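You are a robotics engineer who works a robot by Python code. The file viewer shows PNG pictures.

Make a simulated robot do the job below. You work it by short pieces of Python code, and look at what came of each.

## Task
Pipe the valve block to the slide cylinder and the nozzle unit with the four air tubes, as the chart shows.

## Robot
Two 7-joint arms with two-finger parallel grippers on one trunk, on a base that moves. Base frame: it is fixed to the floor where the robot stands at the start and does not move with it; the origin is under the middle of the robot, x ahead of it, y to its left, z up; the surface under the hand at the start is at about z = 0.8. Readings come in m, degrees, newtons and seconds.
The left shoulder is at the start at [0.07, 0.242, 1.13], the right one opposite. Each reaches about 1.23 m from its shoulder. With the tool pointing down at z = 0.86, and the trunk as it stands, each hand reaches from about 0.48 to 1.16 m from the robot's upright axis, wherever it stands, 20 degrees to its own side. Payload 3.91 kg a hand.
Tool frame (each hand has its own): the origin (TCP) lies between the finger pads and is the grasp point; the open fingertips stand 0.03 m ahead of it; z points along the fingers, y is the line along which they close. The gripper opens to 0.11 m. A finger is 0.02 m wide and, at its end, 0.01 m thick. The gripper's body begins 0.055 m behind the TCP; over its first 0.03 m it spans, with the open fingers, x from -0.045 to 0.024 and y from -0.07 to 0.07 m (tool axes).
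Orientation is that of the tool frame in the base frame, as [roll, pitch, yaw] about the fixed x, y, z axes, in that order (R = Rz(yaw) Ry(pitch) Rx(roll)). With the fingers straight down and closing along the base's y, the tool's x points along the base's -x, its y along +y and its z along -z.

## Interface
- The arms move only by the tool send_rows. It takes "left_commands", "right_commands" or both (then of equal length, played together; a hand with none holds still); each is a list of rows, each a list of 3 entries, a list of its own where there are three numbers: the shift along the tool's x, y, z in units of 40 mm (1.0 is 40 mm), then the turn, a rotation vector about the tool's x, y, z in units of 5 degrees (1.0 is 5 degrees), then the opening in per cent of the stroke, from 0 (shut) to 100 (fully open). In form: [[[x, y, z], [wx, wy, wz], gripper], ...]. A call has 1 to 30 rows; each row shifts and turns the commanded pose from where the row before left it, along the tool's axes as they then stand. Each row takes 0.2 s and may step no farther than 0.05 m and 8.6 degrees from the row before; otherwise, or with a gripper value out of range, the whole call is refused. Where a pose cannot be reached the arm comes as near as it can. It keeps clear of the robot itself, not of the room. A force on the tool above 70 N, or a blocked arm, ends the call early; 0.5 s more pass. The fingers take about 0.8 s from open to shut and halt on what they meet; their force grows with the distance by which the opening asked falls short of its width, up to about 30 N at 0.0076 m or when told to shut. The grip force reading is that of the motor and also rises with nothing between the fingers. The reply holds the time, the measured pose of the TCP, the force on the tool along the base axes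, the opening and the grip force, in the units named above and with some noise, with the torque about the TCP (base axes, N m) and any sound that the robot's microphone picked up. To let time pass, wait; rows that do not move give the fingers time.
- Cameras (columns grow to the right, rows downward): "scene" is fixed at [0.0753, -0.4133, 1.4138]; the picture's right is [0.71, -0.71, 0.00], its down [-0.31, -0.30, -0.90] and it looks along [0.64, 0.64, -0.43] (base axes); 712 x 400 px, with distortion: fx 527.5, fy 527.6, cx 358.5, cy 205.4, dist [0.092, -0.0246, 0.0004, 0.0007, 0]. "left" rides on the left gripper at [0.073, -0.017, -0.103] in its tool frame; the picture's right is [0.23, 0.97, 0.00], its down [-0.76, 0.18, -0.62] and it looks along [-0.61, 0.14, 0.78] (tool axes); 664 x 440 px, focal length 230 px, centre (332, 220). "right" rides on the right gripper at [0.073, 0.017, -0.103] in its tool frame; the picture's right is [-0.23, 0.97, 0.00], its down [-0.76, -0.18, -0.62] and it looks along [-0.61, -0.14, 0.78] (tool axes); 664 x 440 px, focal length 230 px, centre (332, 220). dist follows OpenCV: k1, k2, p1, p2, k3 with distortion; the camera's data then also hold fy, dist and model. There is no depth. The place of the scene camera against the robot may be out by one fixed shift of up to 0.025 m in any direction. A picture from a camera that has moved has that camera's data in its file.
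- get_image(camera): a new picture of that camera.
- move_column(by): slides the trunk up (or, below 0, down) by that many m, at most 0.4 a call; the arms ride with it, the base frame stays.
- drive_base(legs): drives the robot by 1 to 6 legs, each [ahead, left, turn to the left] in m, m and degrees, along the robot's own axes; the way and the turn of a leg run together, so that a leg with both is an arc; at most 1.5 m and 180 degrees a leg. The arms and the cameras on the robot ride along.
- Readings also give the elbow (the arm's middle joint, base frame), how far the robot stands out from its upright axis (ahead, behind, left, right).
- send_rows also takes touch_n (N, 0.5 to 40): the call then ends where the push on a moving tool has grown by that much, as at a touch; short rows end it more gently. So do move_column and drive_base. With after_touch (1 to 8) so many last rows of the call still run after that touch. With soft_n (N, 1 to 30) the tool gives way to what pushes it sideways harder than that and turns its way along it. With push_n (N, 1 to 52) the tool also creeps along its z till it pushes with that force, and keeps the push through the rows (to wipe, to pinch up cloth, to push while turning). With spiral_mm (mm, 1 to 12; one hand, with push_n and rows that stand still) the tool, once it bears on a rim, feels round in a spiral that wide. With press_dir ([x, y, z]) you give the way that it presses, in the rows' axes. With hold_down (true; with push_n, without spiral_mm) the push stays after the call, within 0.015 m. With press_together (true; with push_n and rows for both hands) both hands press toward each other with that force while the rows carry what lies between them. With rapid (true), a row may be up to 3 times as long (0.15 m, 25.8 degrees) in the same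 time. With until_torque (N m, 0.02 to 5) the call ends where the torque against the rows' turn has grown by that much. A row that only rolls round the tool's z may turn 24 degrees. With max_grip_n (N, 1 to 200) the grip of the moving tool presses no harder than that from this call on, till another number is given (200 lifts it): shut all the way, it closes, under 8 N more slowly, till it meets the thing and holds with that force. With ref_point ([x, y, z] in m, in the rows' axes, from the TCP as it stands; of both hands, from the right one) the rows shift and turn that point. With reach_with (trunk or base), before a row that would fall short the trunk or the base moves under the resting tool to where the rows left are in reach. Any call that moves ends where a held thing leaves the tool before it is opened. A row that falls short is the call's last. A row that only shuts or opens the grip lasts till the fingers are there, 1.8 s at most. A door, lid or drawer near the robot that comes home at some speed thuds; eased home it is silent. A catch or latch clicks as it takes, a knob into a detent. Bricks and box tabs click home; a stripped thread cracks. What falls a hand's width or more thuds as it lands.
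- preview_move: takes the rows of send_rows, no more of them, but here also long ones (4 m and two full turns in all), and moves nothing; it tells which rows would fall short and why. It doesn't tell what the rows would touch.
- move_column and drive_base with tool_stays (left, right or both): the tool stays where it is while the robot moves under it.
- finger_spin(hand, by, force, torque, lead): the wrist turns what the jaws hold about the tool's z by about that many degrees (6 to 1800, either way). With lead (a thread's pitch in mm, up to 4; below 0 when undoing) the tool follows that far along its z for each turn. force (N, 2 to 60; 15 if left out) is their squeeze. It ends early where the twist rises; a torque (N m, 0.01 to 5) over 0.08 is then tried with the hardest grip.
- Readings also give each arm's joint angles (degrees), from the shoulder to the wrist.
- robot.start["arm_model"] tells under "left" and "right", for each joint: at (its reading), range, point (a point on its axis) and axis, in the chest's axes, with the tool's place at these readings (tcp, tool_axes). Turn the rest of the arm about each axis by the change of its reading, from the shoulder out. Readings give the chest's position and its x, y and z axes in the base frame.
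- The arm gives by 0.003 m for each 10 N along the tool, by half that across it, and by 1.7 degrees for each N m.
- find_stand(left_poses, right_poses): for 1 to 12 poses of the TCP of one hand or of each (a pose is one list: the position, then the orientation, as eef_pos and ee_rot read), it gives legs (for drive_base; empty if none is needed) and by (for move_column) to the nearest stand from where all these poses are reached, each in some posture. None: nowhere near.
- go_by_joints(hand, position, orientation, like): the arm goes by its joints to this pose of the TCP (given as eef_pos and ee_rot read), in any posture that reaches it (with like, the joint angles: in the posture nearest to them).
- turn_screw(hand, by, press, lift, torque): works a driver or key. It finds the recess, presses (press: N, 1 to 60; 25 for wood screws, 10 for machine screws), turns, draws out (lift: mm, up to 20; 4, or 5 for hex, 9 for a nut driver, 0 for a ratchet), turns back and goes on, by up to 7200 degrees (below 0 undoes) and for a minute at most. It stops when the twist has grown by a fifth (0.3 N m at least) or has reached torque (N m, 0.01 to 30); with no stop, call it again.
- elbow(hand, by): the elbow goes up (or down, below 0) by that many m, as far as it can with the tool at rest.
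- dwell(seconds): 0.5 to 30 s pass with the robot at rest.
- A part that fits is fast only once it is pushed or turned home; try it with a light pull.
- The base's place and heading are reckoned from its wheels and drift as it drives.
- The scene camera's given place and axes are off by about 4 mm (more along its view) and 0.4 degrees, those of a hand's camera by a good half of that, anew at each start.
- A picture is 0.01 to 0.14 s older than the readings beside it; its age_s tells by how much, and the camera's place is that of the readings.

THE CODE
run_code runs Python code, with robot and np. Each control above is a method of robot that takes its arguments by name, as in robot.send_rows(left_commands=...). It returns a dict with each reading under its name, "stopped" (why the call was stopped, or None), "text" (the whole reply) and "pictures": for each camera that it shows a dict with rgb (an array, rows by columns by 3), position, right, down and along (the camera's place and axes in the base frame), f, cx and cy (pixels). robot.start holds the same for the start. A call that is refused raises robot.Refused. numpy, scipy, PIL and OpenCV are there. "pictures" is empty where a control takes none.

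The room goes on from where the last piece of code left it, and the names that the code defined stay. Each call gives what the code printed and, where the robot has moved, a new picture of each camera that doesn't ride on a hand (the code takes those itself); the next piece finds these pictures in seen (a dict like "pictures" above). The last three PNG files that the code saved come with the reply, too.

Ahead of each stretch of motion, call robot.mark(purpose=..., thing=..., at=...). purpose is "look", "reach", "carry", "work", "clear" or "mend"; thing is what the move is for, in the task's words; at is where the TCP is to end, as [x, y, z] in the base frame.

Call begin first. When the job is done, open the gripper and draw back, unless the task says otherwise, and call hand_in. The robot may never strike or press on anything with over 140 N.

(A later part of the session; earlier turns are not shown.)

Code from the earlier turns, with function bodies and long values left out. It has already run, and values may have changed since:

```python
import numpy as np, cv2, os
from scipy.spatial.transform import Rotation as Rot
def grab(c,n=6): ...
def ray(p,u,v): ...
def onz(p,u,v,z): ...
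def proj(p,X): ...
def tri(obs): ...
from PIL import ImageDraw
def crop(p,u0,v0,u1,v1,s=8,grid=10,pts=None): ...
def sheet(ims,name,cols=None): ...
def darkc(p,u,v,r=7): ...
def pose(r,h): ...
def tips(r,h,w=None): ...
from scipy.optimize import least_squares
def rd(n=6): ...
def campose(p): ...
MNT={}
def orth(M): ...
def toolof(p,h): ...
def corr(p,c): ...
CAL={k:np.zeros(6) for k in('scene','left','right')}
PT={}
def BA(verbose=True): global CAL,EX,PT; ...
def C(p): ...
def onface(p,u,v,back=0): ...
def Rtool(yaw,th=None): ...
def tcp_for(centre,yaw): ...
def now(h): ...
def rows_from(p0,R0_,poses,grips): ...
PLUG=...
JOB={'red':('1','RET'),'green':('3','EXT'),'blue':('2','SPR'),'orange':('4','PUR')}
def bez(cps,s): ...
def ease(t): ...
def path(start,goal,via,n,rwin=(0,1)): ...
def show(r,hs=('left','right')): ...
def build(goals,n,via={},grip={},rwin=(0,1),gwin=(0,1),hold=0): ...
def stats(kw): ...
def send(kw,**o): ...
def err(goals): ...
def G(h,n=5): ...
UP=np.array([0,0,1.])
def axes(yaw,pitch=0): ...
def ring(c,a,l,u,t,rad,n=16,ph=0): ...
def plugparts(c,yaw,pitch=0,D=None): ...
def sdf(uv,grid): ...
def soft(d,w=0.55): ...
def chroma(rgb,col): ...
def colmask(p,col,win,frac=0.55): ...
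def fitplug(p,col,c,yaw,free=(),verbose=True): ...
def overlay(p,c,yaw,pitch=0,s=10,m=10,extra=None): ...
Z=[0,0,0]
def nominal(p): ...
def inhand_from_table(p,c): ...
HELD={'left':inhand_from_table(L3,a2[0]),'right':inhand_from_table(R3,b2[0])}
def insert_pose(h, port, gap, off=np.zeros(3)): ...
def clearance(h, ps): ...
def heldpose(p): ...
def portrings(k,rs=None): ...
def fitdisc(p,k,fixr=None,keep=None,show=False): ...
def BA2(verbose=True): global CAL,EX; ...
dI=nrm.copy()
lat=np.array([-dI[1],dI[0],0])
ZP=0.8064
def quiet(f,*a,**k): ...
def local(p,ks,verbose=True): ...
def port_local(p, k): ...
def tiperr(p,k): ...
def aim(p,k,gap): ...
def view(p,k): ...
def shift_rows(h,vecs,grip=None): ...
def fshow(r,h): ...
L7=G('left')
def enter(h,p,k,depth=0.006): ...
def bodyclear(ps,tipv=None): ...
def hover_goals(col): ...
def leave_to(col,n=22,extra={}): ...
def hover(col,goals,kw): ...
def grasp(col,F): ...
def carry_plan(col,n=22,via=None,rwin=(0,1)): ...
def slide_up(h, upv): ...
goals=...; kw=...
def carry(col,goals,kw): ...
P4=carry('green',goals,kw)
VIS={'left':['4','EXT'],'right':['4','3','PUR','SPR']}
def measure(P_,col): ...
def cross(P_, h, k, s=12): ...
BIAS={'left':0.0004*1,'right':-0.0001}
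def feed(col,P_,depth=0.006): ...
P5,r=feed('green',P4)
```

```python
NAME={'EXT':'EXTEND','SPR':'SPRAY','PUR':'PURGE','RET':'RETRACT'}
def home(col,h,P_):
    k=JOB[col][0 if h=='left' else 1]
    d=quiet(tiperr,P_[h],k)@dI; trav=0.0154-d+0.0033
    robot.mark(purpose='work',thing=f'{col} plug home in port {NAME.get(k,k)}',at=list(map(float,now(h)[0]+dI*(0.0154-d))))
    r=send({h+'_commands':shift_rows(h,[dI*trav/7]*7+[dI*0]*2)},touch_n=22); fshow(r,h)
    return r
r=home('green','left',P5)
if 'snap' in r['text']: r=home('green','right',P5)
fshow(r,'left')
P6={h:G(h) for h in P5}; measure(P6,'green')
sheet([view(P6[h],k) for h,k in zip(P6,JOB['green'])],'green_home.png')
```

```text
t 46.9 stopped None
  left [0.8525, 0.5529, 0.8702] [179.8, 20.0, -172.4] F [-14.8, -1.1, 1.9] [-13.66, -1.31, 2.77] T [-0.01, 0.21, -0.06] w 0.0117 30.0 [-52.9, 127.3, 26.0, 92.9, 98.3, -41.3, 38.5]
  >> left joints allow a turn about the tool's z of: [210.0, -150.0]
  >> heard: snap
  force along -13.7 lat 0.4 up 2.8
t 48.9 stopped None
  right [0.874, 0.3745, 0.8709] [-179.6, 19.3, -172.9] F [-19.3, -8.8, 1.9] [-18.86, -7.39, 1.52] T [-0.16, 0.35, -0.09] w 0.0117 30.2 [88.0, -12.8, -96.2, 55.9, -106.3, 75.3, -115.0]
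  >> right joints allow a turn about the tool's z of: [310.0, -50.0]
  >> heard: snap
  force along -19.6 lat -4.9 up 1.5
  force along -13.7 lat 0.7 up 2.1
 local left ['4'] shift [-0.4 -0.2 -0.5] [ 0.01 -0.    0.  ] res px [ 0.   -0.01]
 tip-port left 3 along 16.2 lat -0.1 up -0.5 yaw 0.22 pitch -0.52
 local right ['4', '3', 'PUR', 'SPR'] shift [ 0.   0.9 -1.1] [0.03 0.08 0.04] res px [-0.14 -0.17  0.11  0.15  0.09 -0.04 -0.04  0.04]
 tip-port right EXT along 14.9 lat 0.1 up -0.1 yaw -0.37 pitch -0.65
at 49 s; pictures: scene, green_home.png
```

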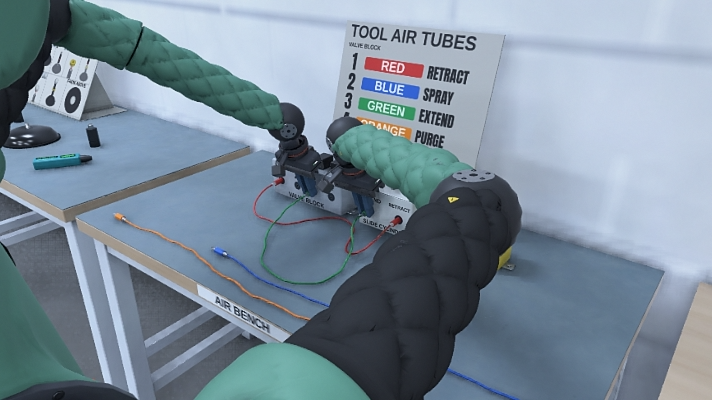

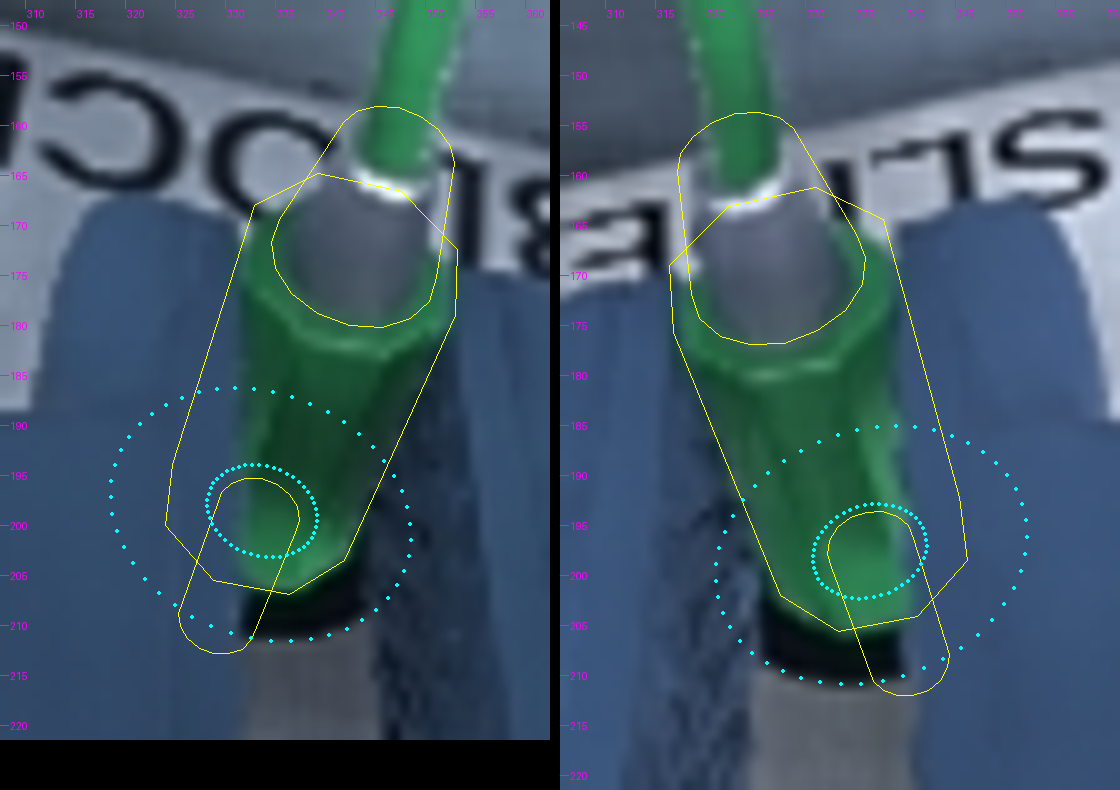

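```python
def Fal(r,h): return float(np.array(r.get(h+'_mean force',r[h+'_force']))@dI)
def pull(col,r,target=4.8):
    kw={h+'_commands':shift_rows(h,[-dI*((target-Fal(r,h))/3000)/4]*4+[dI*0]*3) for h in('left','right')}
    robot.mark(purpose='work',thing=f'light pull on both {col} plugs',at=list(map(float,now('left')[0])))
    r=send(kw); fshow(r,'left'); fshow(r,'right')
    Q={h:G(h) for h in('left','right')}; measure(Q,col)
    sheet([view(Q[h],k) for h,k in zip(Q,JOB[col])],f'{col}_pull.png')
    return Q,r
P7,r=pull('green',r)
```

```text
t 50.4 stopped None
  left [0.8523, 0.5529, 0.8699] [179.9, 20.5, -172.5] F [0.6, 1.6, 0.9] [-1.32, 0.24, 1.63] T [0.01, -0.01, -0.01] w 0.0117 30.3 [-52.2, 127.1, 25.6, 93.7, 97.1, -40.8, 39.5]
  right [0.8734, 0.3746, 0.8686] [179.8, 20.6, -172.9] F [8.8, 4.2, 2.8] [6.87, 3.94, 3.17] T [0.13, -0.26, 0.15] w 0.0117 29.3 [88.4, -11.8, -96.5, 58.3, -107.5, 74.5, -113.3]
  >> left joints allow a turn about the tool's z of: [210.0, -150.0]
  >> right joints allow a turn about the tool's z of: [310.0, -50.0]
  force along -1.3 lat 0.4 up 1.6
  force along 7.3 lat 3.0 up 3.2
 local left ['4'] shift [ 0.1 -1.4  0.5] [-0.   -0.02 -0.  ] res px [-0.02  0.  ]
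 tip-port left 3 along 15.1 lat 0.3 up 0.5 yaw 0.05 pitch 0.07
 local right ['4', 'PUR', 'SPR'] shift [ 0.4  0.7 -0.6] [ 0.   -0.    0.01] res px [-0.    0.01  0.03 -0.04 -0.02  0.03]
 tip-port right EXT along 14.9 lat 0.0 up -0.1 yaw -0.09 pitch 0.58
at 50 s; pictures: scene, green_pull.png
```

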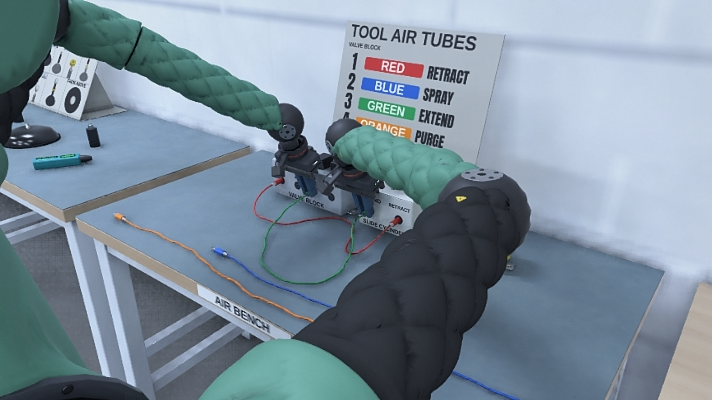

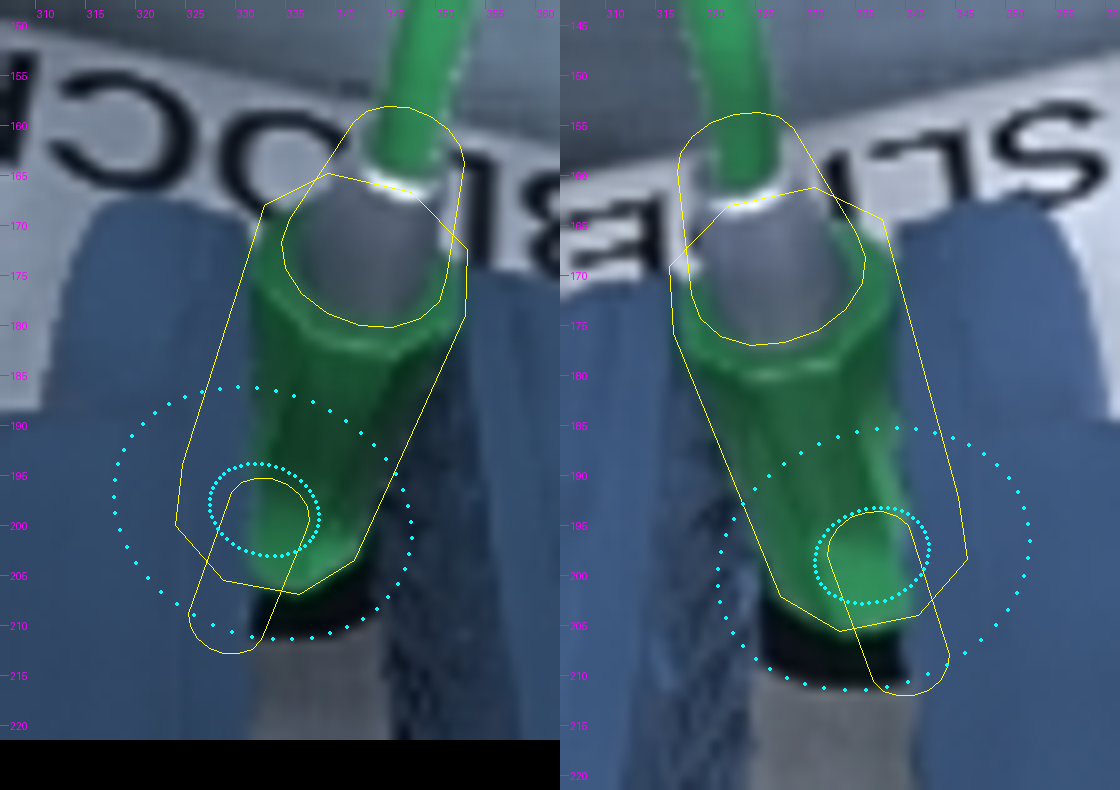

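```python
r=send({'left_commands':shift_rows('left',[-dI*0.0015]+[dI*0]*4),'right_commands':shift_rows('right',[dI*0.0018]+[dI*0]*4)}); fshow(r,'left'); fshow(r,'right')
P7={h:G(h) for h in('left','right')}; measure(P7,'green')
Sn=G('scene',8); crop(Sn,90,150,560,400,3,20).save('g3.png')
sheet([view(P7[h],k) for h,k in zip(P7,JOB['green'])],'green_pull2.png')
```

```text
t 51.6 stopped None
  left [0.852, 0.5528, 0.8697] [179.9, 21.0, -172.4] F [10.5, 2.0, -0.4] [7.71, 3.61, -0.78] T [0.04, -0.22, 0.0] w 0.0117 30.0 [-52.1, 127.0, 25.3, 94.0, 96.5, -40.4, 40.2]
  right [0.8735, 0.3748, 0.8687] [-179.9, 20.3, -173.0] F [1.1, 0.1, 2.8] [1.72, 0.51, 3.03] T [0.0, -0.13, 0.01] w 0.0117 29.9 [88.4, -12.0, -96.5, 58.0, -107.2, 74.8, -113.4]
  >> left joints allow a turn about the tool's z of: [210.0, -150.0]
  >> right joints allow a turn about the tool's z of: [310.0, -50.0]
  force along 8.1 lat 2.6 up -0.8
  force along 1.8 lat 0.3 up 3.0
 local left ['4'] shift [0.5 0.3 0.6] [-0.01  0.   -0.  ] res px [0.   0.01]
 tip-port left 3 along 15.7 lat 0.0 up 0.0 yaw 0.21 pitch 0.49
 local right ['4', '3', 'PUR', 'SPR'] shift [-0.1 -0.  -1.1] [0.02 0.05 0.02] res px [-0.19 -0.19  0.13  0.16  0.14 -0.05 -0.09  0.06]
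 tip-port right EXT along 14.7 lat -0.2 up 0.1 yaw -0.27 pitch 0.40
at 52 s; pictures: scene, g3.png, green_pull2.png
```

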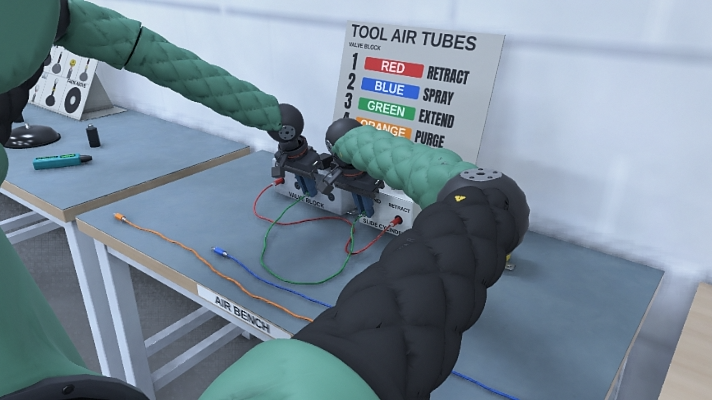

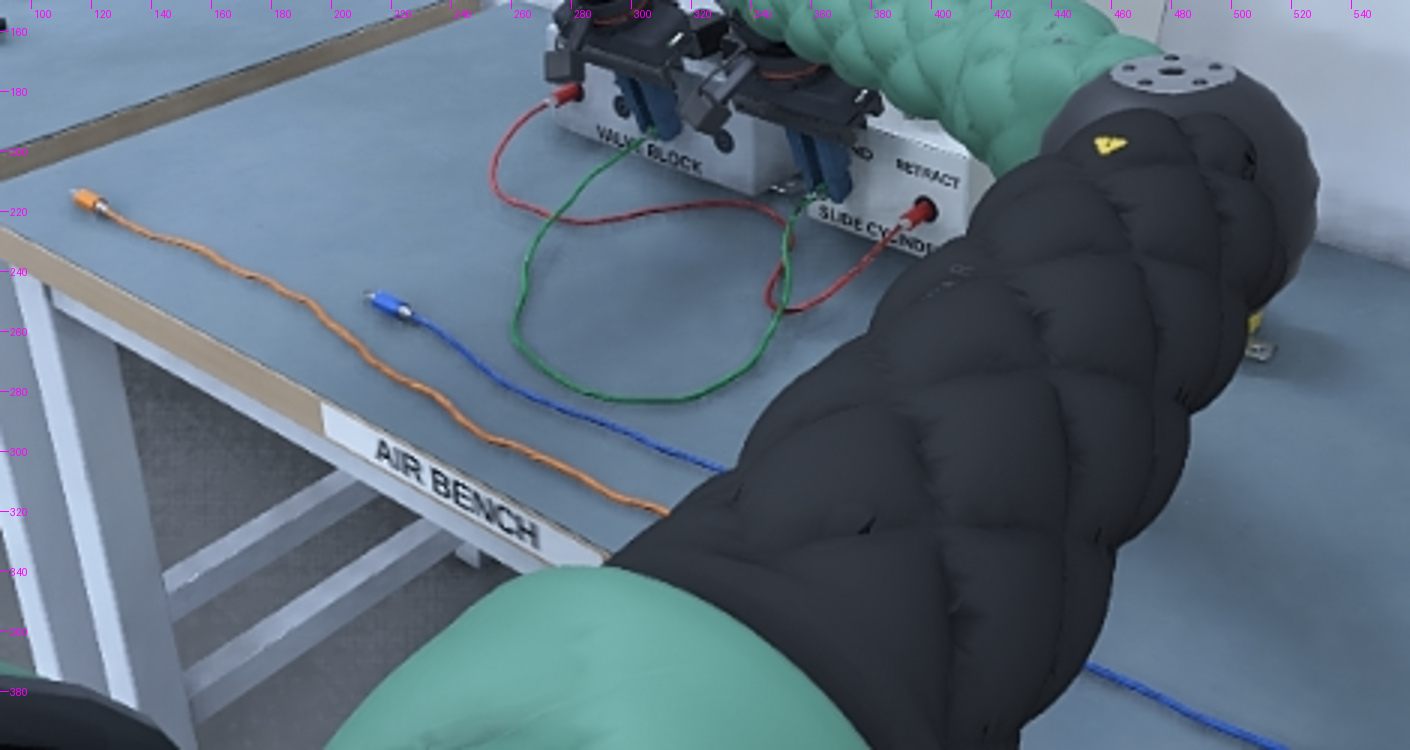

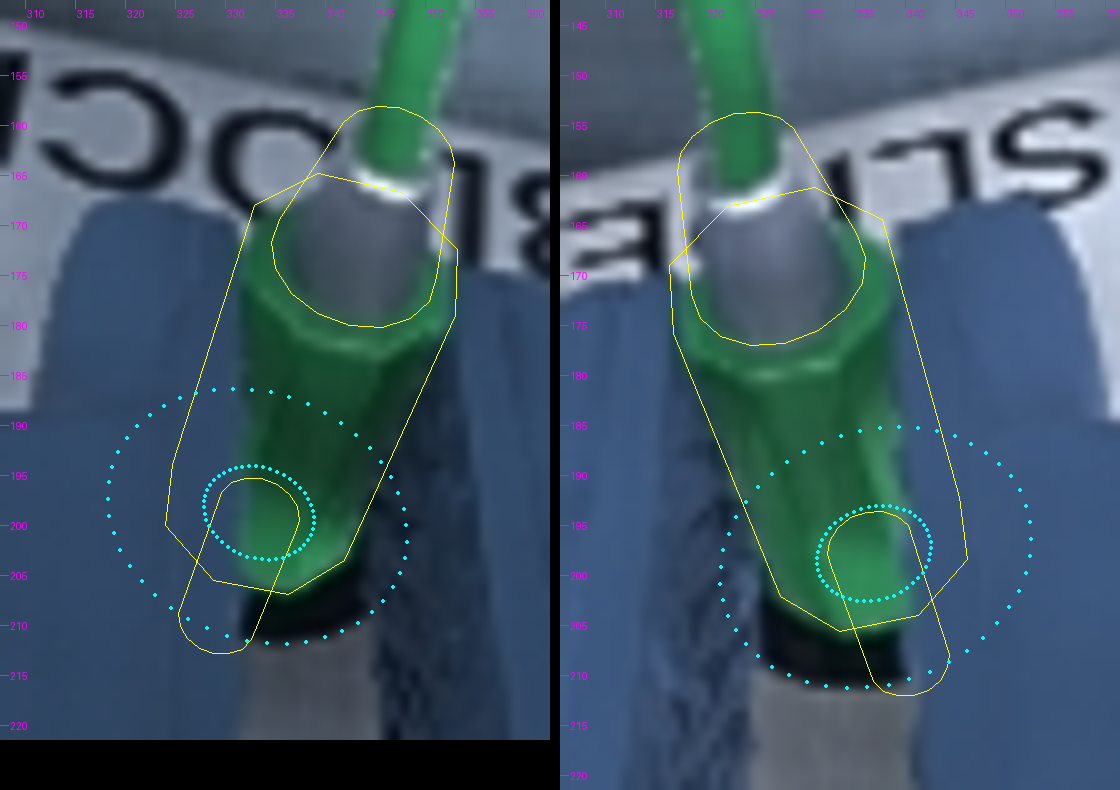

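```python
def release(col):
    robot.mark(purpose='clear',thing=f'{col} tube',at=list(map(float,now('left')[0])))
    r=send({'left_commands':[[Z,Z,30]],'right_commands':[[Z,Z,30]]})
    Q={h:G(h) for h in('left','right')}
    sheet([crop(Q[h],280,140,390,250,6) for h in Q],f'{col}_rel.png'); return Q
Q=release('green')
PLUG['blue']=((PT['p_bL'],97),(np.array([.6615,-.197,ZP]),-84))
goals,kw=leave_to('blue',24)
```

```text
t 53.2 stopped None
  left [0.8507, 0.552, 0.8693] [-179.8, 21.0, -172.3] F [0.4, -0.1, -0.8] [0.44, 0.27, -0.06] T [-0.02, 0.01, 0.01] w 0.0328 0.0 [-52.3, 127.0, 25.5, 93.9, 96.7, -40.3, 40.1]
  right [0.8728, 0.3735, 0.8685] [-179.9, 20.2, -172.9] F [0.2, 0.5, 0.4] [1.09, 0.18, 1.19] T [-0.04, 0.02, 0.03] w 0.0328 0.1 [88.3, -12.1, -96.6, 57.8, -107.2, 74.8, -113.4]
  >> left joints allow a turn about the tool's z of: [210.0, -150.0]
  >> right joints allow a turn about the tool's z of: [310.0, -50.0]
left_commands 24 max step 18.8 mm 5.5 deg
right_commands 24 max step 37.4 mm 5.6 deg
every row is in reach
left [4, 8, 13, 23, 31, 41, 53, 68, 83, 99, 117, 134, 152, 170, 188, 206, 222, 237, 227, 232, 236, 231, 233, 234]
right [7, 15, 32, 48, 65, 82, 98, 114, 129, 144, 158, 171, 185, 198, 221, 999, 999, 999, 999, 999, 999, 999, 999, 999]
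at 53 s; pictures: scene, green_rel.png
```

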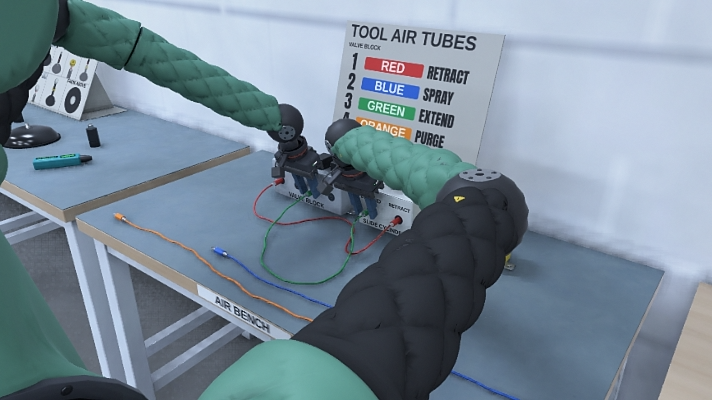

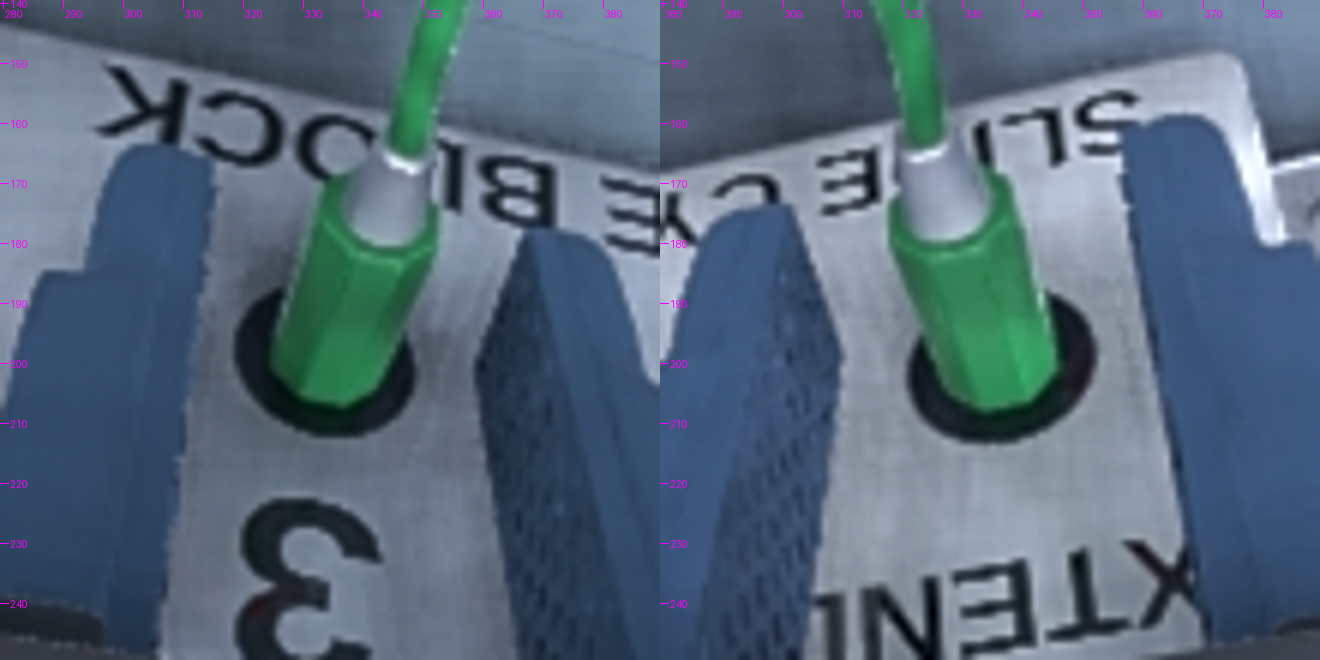

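```python
def handgap(kw):
    ps={}
    for h in('left','right'):
        p,R=now(h); L=[]
        for t,w,g in kw[h+'_commands']:
            p=p+R@np.array(t)*0.04; R=R@Rot.from_rotvec(np.radians(np.array(w)*5)).as_matrix(); L.append((p,R))
        ps[h]=L
    def pts(h,p,R):
        T=[(x,y,z) for x in(-.045,-.01,.024) for y in(-.07,0,.07) for z in(-.055,-.085)]+[(.073+a,MNT[h][0][1]+b,-.11+c) for a in(-.02,.025) for b in(-.022,.022) for c in(-.02,.02)]
        return p+np.array(T)@R.T
    return [round(float(np.linalg.norm(pts('left',*a)[:,None]-pts('right',*b)[None],axis=2).min())*1000) for a,b in zip(ps['left'],ps['right'])]
print(handgap(kw))
```

```text
[39, 41, 45, 50, 62, 80, 102, 125, 142, 154, 168, 183, 201, 221, 244, 267, 293, 318, 344, 368, 391, 409, 423, 428]
at 53 s; pictures: none, as the robot has not moved
```

```python
PH,FH=hover('blue',goals,kw)
```

```text
t 59.1 stopped None
  left [0.5711, 0.5125, 0.8733] [179.3, 20.4, -83.5] F [0.2, 0.5, -0.5] None T [0.01, 0.01, -0.01] w 0.0328 0.0 [-32.4, 124.7, 6.9, 125.0, 86.3, -66.6, 147.7]
  right [0.6619, -0.1862, 0.8698] [-179.8, 20.0, 96.4] F [0.2, -0.2, -0.5] None T [0.01, -0.01, 0.01] w 0.0328 0.1 [89.3, 44.1, -98.2, 118.8, -102.2, 101.1, -21.5]
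  >> left joints allow a turn about the tool's z of: [320.0, -20.0]
  >> right joints allow a turn about the tool's z of: [190.0, -150.0]
 err left [-1.4 -0.2  3.4] [ 0.13  0.43 -0.42]
 err right [-0.1 -1.4 -1.4] [0.06 0.21 0.43]
blue [572.72 521.    96.85] cost 7.5
blue [ 658.08 -195.94  -82.87] cost 6.2
at 59 s; pictures: scene, blue_hov.png, blue_hovw.png
```

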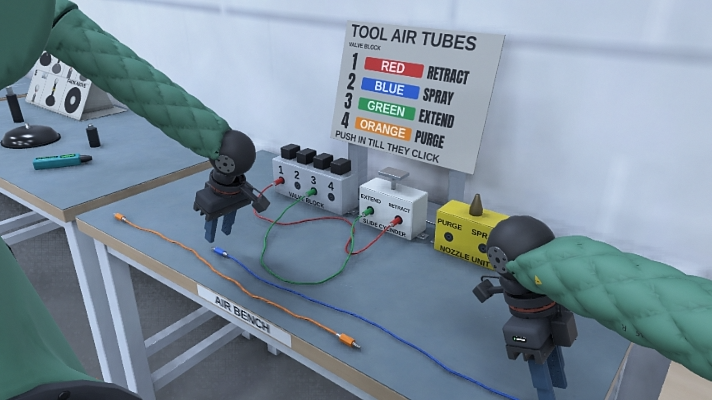

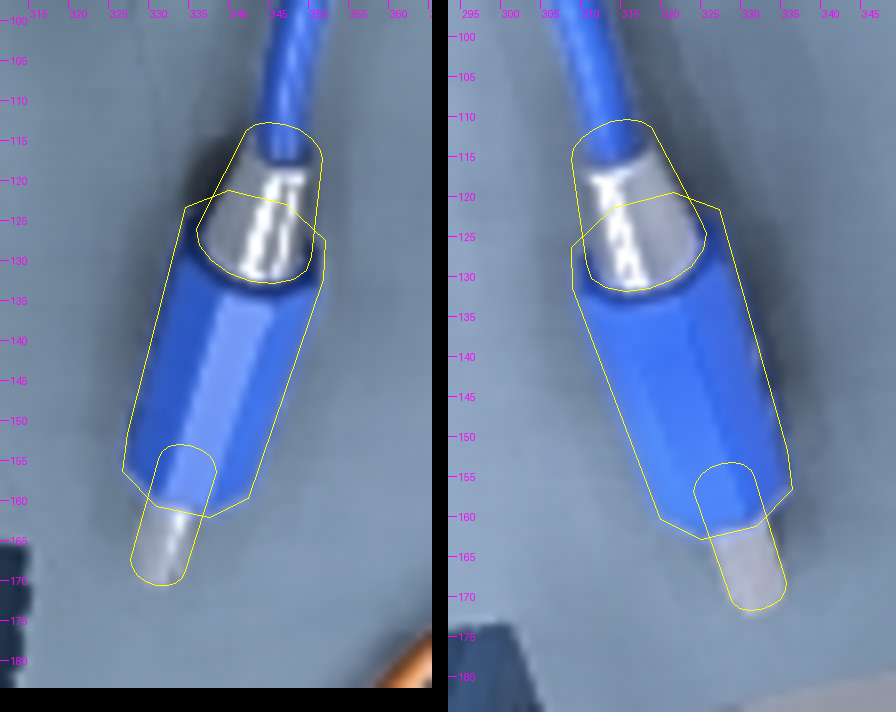

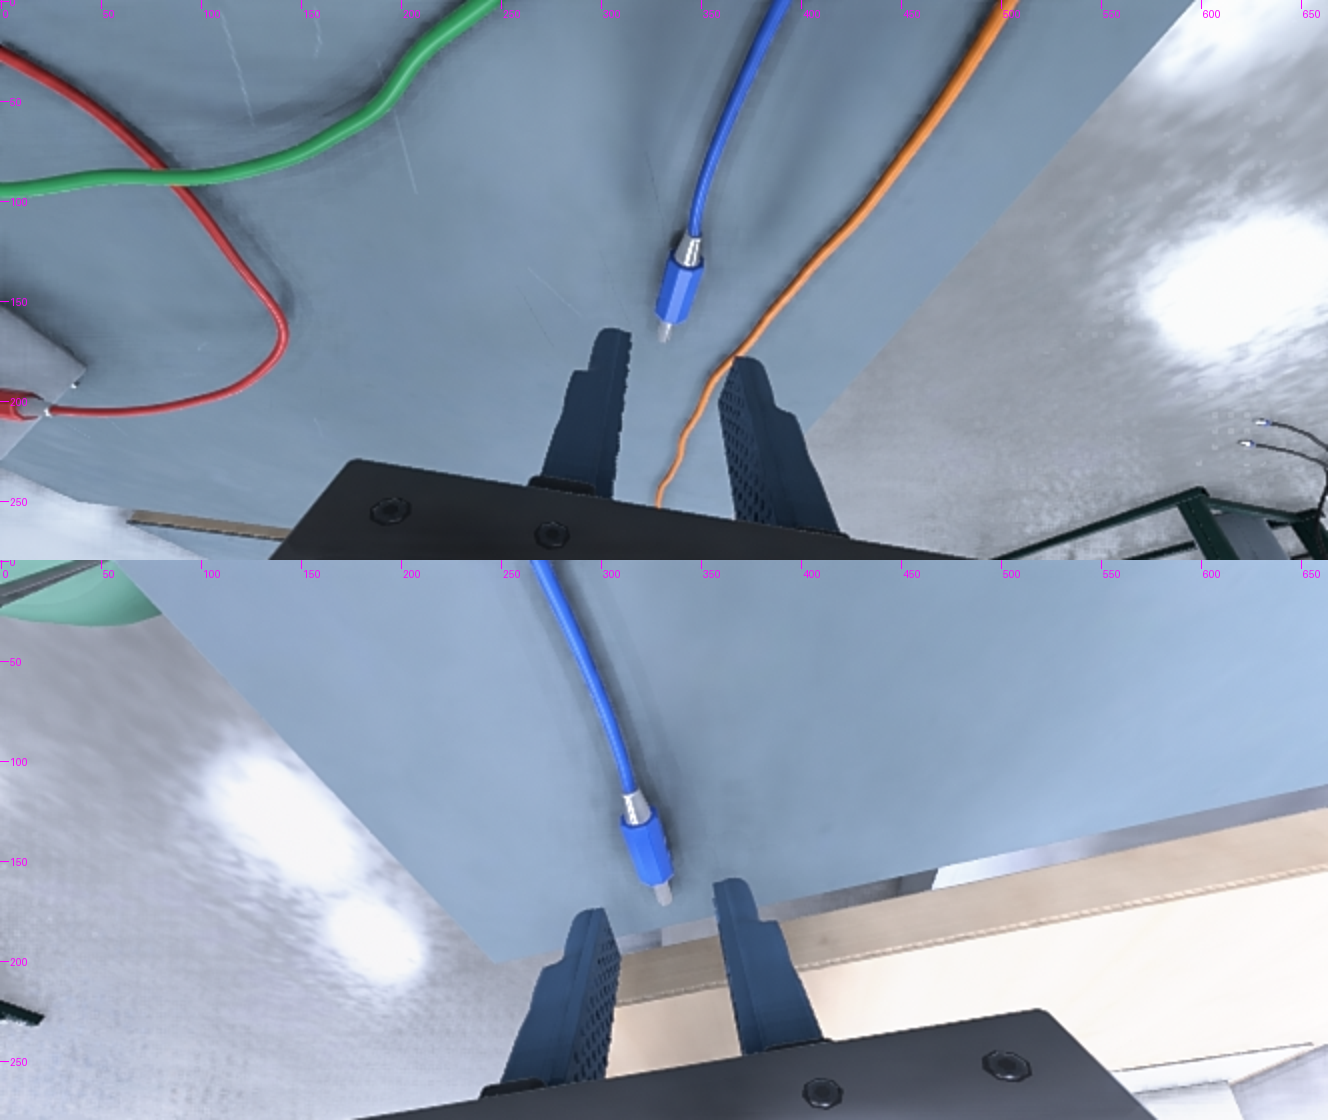

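```python
print(onz(C(PH['left']),400,137,0.803),onz(C(PH['left']),370,175,0.803))
P2,F2,P3=grasp('blue',FH)
viaB=lambda s,g:{'left':[s['left'][0]+UP*0.13,g['left'][0]-dI*0.13+UP*0.09,g['left'][0]-dI*0.07+UP*0.03],'right':[s['right'][0]+UP*0.12+lat*0.03,g['right'][0]-dI*0.13+UP*0.08-lat*0.03,g['right'][0]-dI*0.07+UP*0.02]}
if P3: 
    goals,kw=carry_plan('blue',22,viaB)
    for h in P3: print(toolof(P2[h],h)[0],toolof(P3[h],h)[0])
```

```text
[0.5317 0.5015 0.803 ] [0.5334 0.5467 0.803 ]
t 60.8 stopped None
  left [0.5756, 0.51, 0.8319] [179.9, 20.1, -82.8] F [-0.7, 0.5, 3.0] None T [0.03, -0.03, 0.01] w 0.0327 0.0 [-38.4, 124.9, 8.2, 123.9, 82.6, -63.7, 151.3]
  right [0.6586, -0.1846, 0.8328] [179.9, 19.7, 97.0] F [0.0, 0.3, 0.7] None T [-0.02, -0.01, -0.05] w 0.0328 0.1 [86.7, 43.7, -99.5, 118.6, -105.5, 99.0, -21.1]
  >> left joints allow a turn about the tool's z of: [320.0, -20.0]
  >> right joints allow a turn about the tool's z of: [200.0, -150.0]
 err left [0.1 0.1 0.5] [0.08 0.04 0.29]
 err right [1.2 0.2 0.6] [ 0.3  -0.04 -0.15]
blue [572.2  521.14  96.65] cost 8.7
blue [ 658.73 -194.03  -83.79] cost 13.4
 in tool left [-1.9  0.5 28.7]
 in tool right [-0.2 -0.3 28.1]
t 61.5 stopped None
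  left [0.5761, 0.5097, 0.8319] [-180.0, 20.1, -82.8] F [0.5, -0.3, 3.9] [-0.37, -0.03, 3.28] T [0.05, 0.0, 0.05] w 0.0118 29.6 [-38.4, 124.8, 8.2, 123.9, 82.6, -63.6, 151.3]
  right [0.6589, -0.1847, 0.8324] [179.9, 19.8, 97.0] F [0.1, -0.6, 0.5] [0.19, 0.17, 0.37] T [0.02, -0.02, -0.04] w 0.0115 29.9 [86.7, 43.7, -99.5, 118.5, -105.4, 99.0, -21.2]
  >> left joints allow a turn about the tool's z of: [320.0, -20.0]
  >> right joints allow a turn about the tool's z of: [200.0, -150.0]
{'left': (array([-0.0023,  0.    ,  0.0288]), array([-0.9396,  0.    ,  0.3422])), 'right': (array([-0.0002,  0.    ,  0.0278]), array([-0.9412,  0.    ,  0.3377]))}
left_commands 22 max step 21.1 mm 5.3 deg
right_commands 22 max step 25.9 mm 5.3 deg
every row is in reach
left [233, 231, 229, 226, 221, 235, 243, 228, 210, 191, 172, 152, 131, 111, 92, 74, 58, 44, 32, 23, 15, 10]
   z [np.float64(0.838), np.float64(0.846), np.float64(0.857), np.float64(0.87), np.float64(0.884), np.float64(0.898), np.float64(0.912), np.float64(0.923), np.float64(0.93), np.float64(0.933), np.float64(0.933), np.float64(0.93), np.float64(0.925), np.float64(0.918), np.float64(0.91), np.float64(0.902), np.float64(0.894), np.float64(0.887), np.float64(0.881), np.float64(0.876), np.float64(0.873), np.float64(0.87)]
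right [999, 999, 999, 999, 999, 999, 999, 999, 999, 999, 999, 999, 999, 130, 113, 88, 70, 53, 38, 26, 16, 10]
   z [np.float64(0.839), np.float64(0.848), np.float64(0.86), np.float64(0.873), np.float64(0.886), np.float64(0.898), np.float64(0.908), np.float64(0.916), np.float64(0.921), np.float64(0.924), np.float64(0.925), np.float64(0.924), np.float64(0.92), np.float64(0.915), np.float64(0.909), np.float64(0.902), np.float64(0.894), np.float64(0.887), np.float64(0.88), np.float64(0.875), np.float64(0.872), np.float64(0.87)]
[0.697, 0.694, 0.689, 0.682, 0.673, 0.662, 0.651, 0.639, 0.627, 0.615, 0.603, 0.591, 0.578, 0.567, 0.556, 0.547, 0.54, 0.535, 0.531, 0.53, 0.529, 0.529]
[0.5741 0.5097 0.8327] [0.5746 0.5093 0.8326]
[ 0.6578 -0.1844  0.8328] [ 0.6581 -0.1844  0.8325]
at 62 s; pictures: scene, blue_held.png
```

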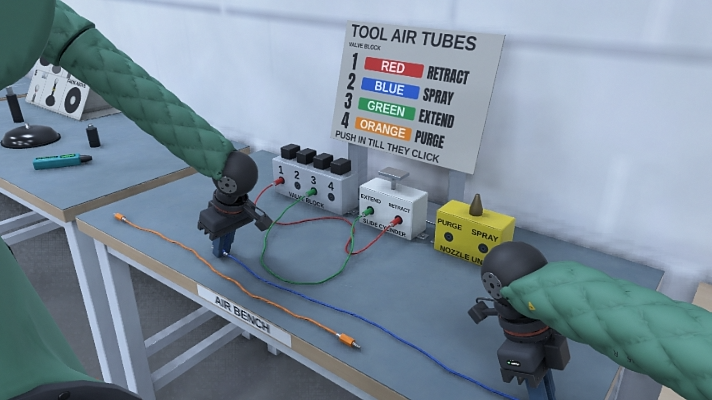

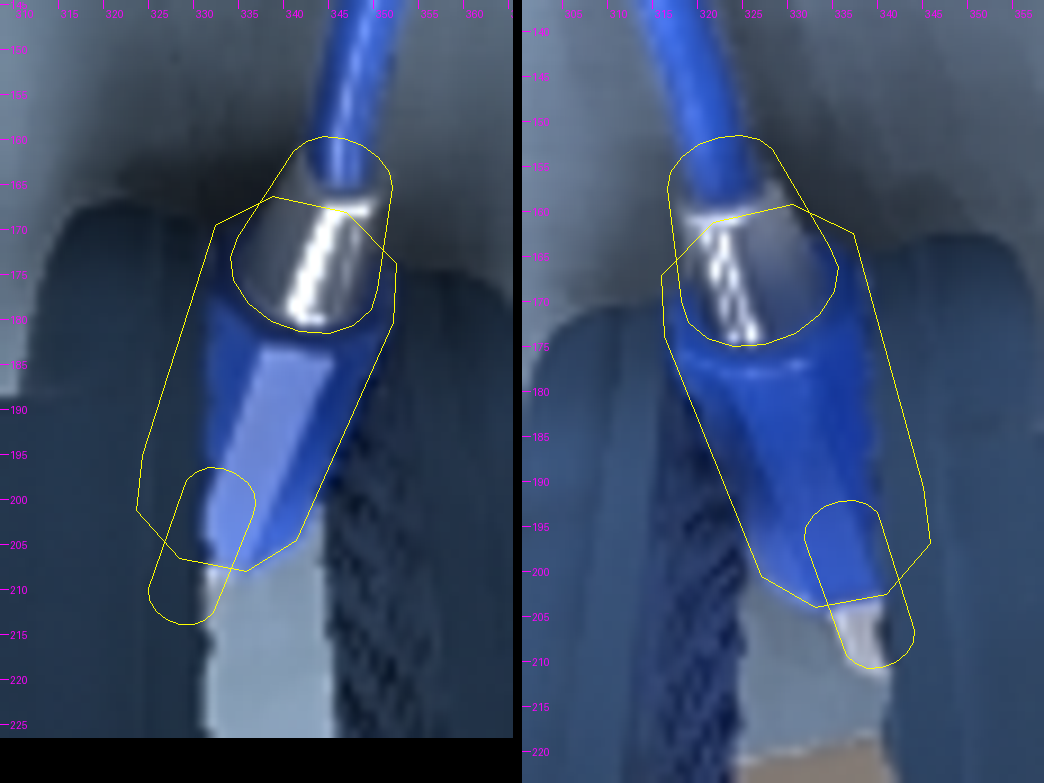

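```python
slide_up('left',-0.0254); slide_up('right',-0.0263)
goals,kw=quiet(carry_plan,'blue',22,viaB)
P4=carry('blue',goals,kw)
```

```text
left up was -26.2 -> [-1.7  0.  27.6]
right up was -26.1 -> [-0.4  0.  28.1]
t 66.5 stopped None
  left [0.8175, 0.609, 0.868] [179.9, 20.2, -173.0] F [0.3, -0.3, -0.7] None T [-0.01, 0.02, 0.0] w 0.0118 30.2 [-48.4, 121.7, 21.8, 94.3, 97.9, -41.0, 33.2]
  right [0.8867, 0.0822, 0.8711] [-179.9, 19.9, -172.9] F [-0.3, -0.3, 0.2] None T [0.01, 0.0, -0.03] w 0.0115 30.2 [90.3, 18.2, -98.1, 86.7, -108.0, 72.6, -114.6]
  >> left joints allow a turn about the tool's z of: [200.0, -170.0]
  >> right joints allow a turn about the tool's z of: [320.0, -60.0]
 err left [ 2.1  2.3 -1.6] [-0.13 -0.18 -0.27]
 err right [1.  0.5 0.9] [ 0.01 -0.2  -0.03]
at 66 s; pictures: scene, blue_pre.png
```

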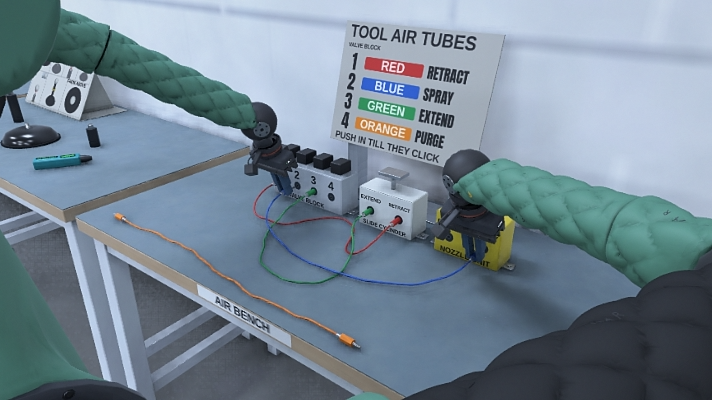

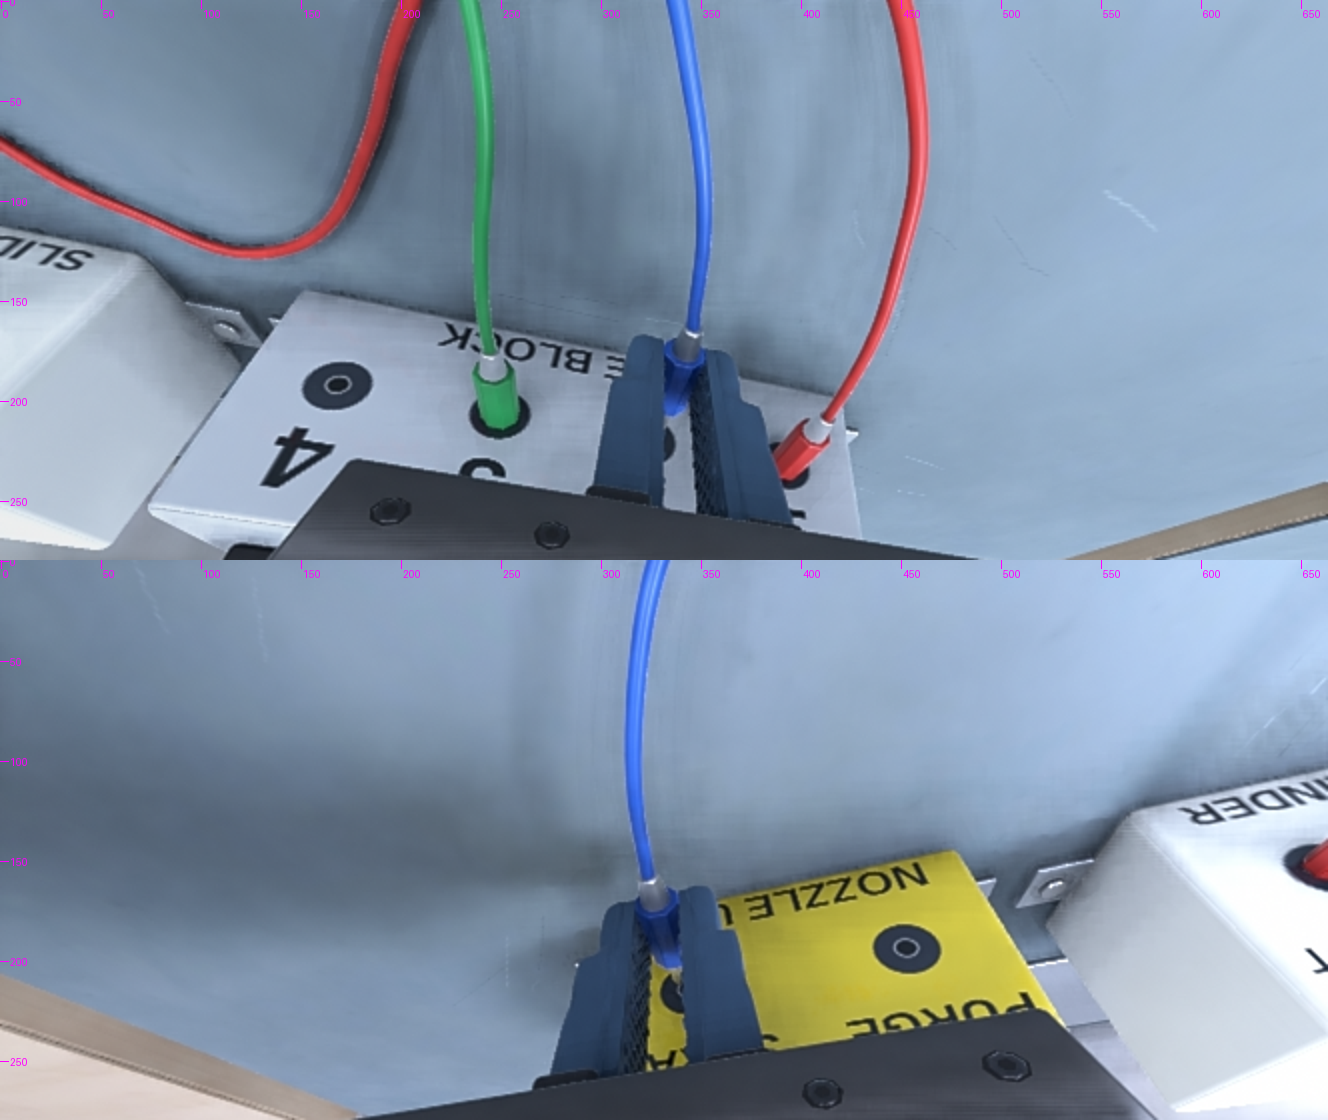

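```python
from scipy.ndimage import map_coordinates
def edges(p,pc,k,w=0.0025):
    rgb=p['rgb'].astype(np.float32)/255; g=rgb.mean(2); out=[]
    rr=np.linspace(0.0109-w,0.0109+w,41)
    for t in np.radians(np.arange(0,360,5.)):
        uv=proj(pc,PT[k]+np.outer(rr,np.cos(t)*lat+np.sin(t)*UP))
        if uv.min()<1 or uv[:,0].max()>g.shape[1]-2 or uv[:,1].max()>g.shape[0]-2: continue
        c=np.stack([map_coordinates(rgb[...,i],[uv[:,1],uv[:,0]],order=1) for i in range(3)],1); v=c.mean(1)
        ci,co=c[:6].mean(0),c[-6:].mean(0); lo,hi=ci.mean(),co.mean()
        if hi-lo<0.15 or lo>0.36 or np.ptp(ci)>0.16: continue
        if k in('PUR','SPR'):
            if not(co[0]>co[2]+0.15): continue
        elif np.ptp(co)>0.17: continue
        i=np.where((v[:-1]<(lo+hi)/2)&(v[1:]>=(lo+hi)/2))[0]
        if len(i)!=1: continue
        i=i[0]; f=((lo+hi)/2-v[i])/(v[i+1]-v[i]); out.append(uv[i]+f*(uv[i+1]-uv[i]))
    return np.array(out).reshape(-1,2)
def local(p,ks,verbose=True):
    pc=C(p); x=np.r_[np.zeros(6),0.01085]
    for it,w in enumerate((0.004,0.0025,0.0022)):
        q=corr(pc,x[:6]); E={k:edges(p,q,k,w) for k in ks}; E={k:e for k,e in E.items() if len(e)>=6}
        def f(x):
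            q=corr(pc,x[:6]); cp,cR=campose(q); res=[]
            for k,e in E.items():
                d=np.c_[(e[:,0]-p['cx'])/p['f'],(e[:,1]-p['cy'])/p['f'],np.ones(len(e))]@cR.T
                X=cp+d*(((PT[k]-cp)@dI)/(d@dI))[:,None]
                res.append((np.linalg.norm(X-PT[k],axis=1)-x[6])/0.0004)
            return np.concatenate(res+[x[:3]/0.0012,x[3:6]/np.radians(0.08),[(x[6]-0.01085)/0.0001]])
        s=least_squares(f,x,x_scale=1e-3,loss='soft_l1',f_scale=0.6); x=s.x
    p['loc']=corr(pc,x[:6]); p['edges']=E
    if verbose: print(' local',p['cam'],{k:len(e) for k,e in E.items()},'shift',(campose(pc)[1]@x[:3]*1000).round(1),np.degrees(x[3:6]).round(2),'r',round(x[6]*1000,2),'rms mm',(s.fun[:-7].std()*0.4).round(2))
# test on earlier pictures
local(L7,['1','2','3']);
VIS={'left':['1','2','3','4'],'right':['SPR','PUR','RET']}
measure(P4,'blue')
sheet([view(P4[h],k) for h,k in zip(P4,JOB['blue'])],'b1.png')
```

```text
local left {'1': 10, '2': 72, '3': 72} shift [0.9 0.7 0.4] [ 0.01  0.02 -0.04] r 10.96 rms mm 0.09
 local left {'1': 22, '2': 19, '3': 50, '4': 72} shift [-2.7 -0.4 -0.3] [ 0.02 -0.    0.14] r 10.96 rms mm 0.1
 tip-port left 2 along -10.3 lat 1.7 up -1.9 yaw -0.27 pitch 0.17
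 local right {'SPR': 24, 'PUR': 72, 'RET': 29} shift [ 0.5 -1.2 -1.3] [0.03 0.01 0.05] r 10.92 rms mm 0.08
 tip-port right SPR along -8.5 lat -0.9 up -0.3 yaw -0.03 pitch 0.19
at 66 s; pictures: b1.png
```

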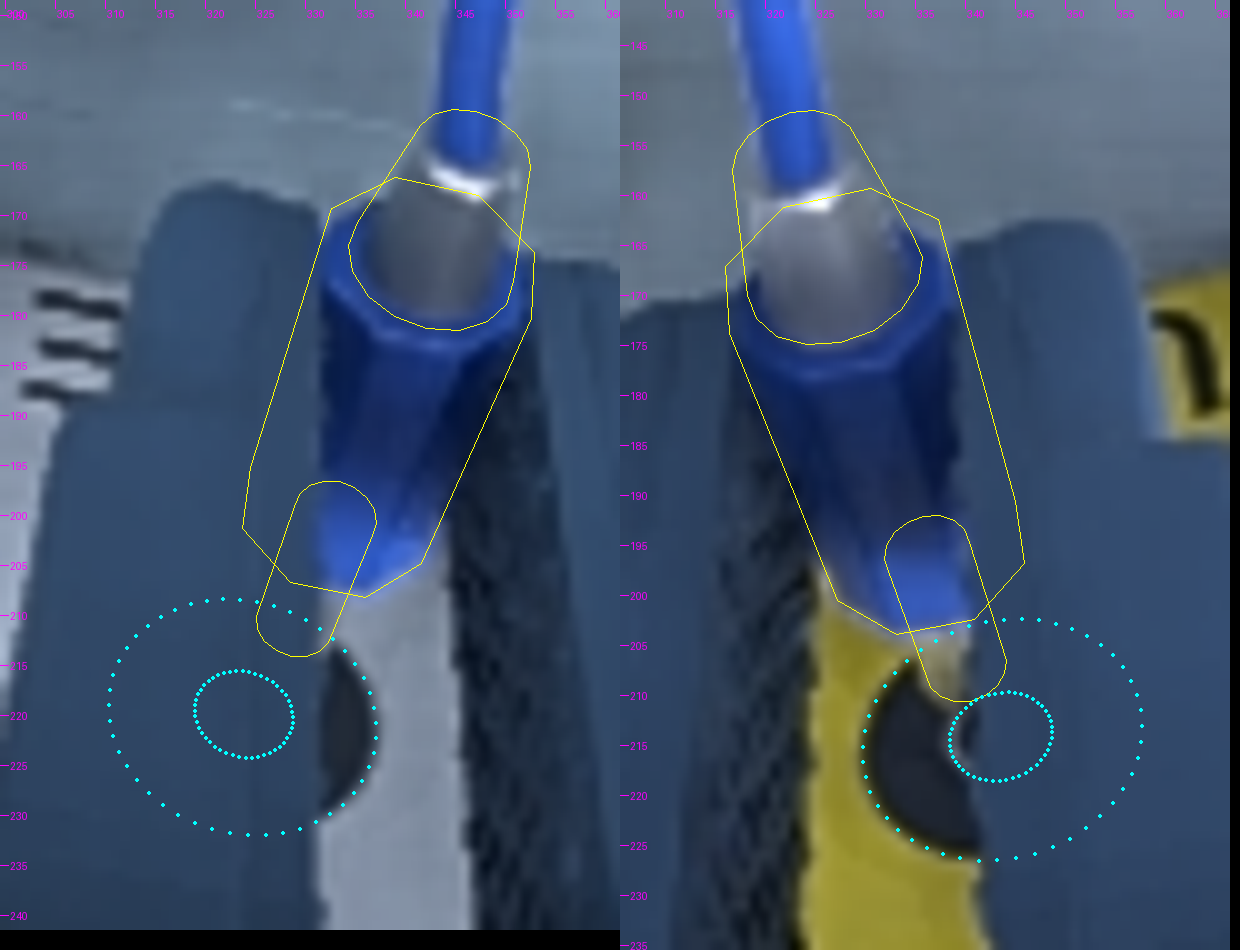

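```python
BIAS={'left':0.0001,'right':0.0003}
P5,r=feed('blue',P4)
```

```text
t 68.5 stopped None
  left [0.831, 0.6107, 0.8699] [179.9, 19.9, -172.9] F [-3.3, -1.3, -2.5] None T [0.01, 0.16, -0.01] w 0.0118 30.0 [-50.3, 122.9, 23.4, 91.9, 100.2, -41.4, 31.3]
  right [0.9017, 0.0858, 0.8701] [180.0, 19.6, -173.0] F [-3.1, -0.5, -1.3] None T [-0.07, 0.11, -0.03] w 0.0115 29.7 [90.2, 17.1, -97.9, 84.0, -107.2, 72.4, -116.3]
  >> left joints allow a turn about the tool's z of: [200.0, -170.0]
  >> right joints allow a turn about the tool's z of: [320.0, -50.0]
  force along -3.4 lat -0.9 up -2.5
  force along -3.1 lat -0.1 up -1.3
 local left {'1': 50, '2': 12, '3': 50, '4': 72} shift [-0.6 -1.5  0.6] [ 0.03 -0.02 -0.03] r 10.98 rms mm 0.09
 tip-port left 2 along 4.5 lat -0.0 up -0.4 yaw -0.31 pitch -0.19
 local right {'SPR': 11, 'PUR': 72} shift [ 0.4  0.9 -1.3] [ 0.02 -0.   -0.  ] r 10.9 rms mm 0.09
 tip-port right SPR along 5.5 lat 0.2 up -0.6 yaw -0.11 pitch -0.08
at 68 s; pictures: scene, blue_feed.png
```

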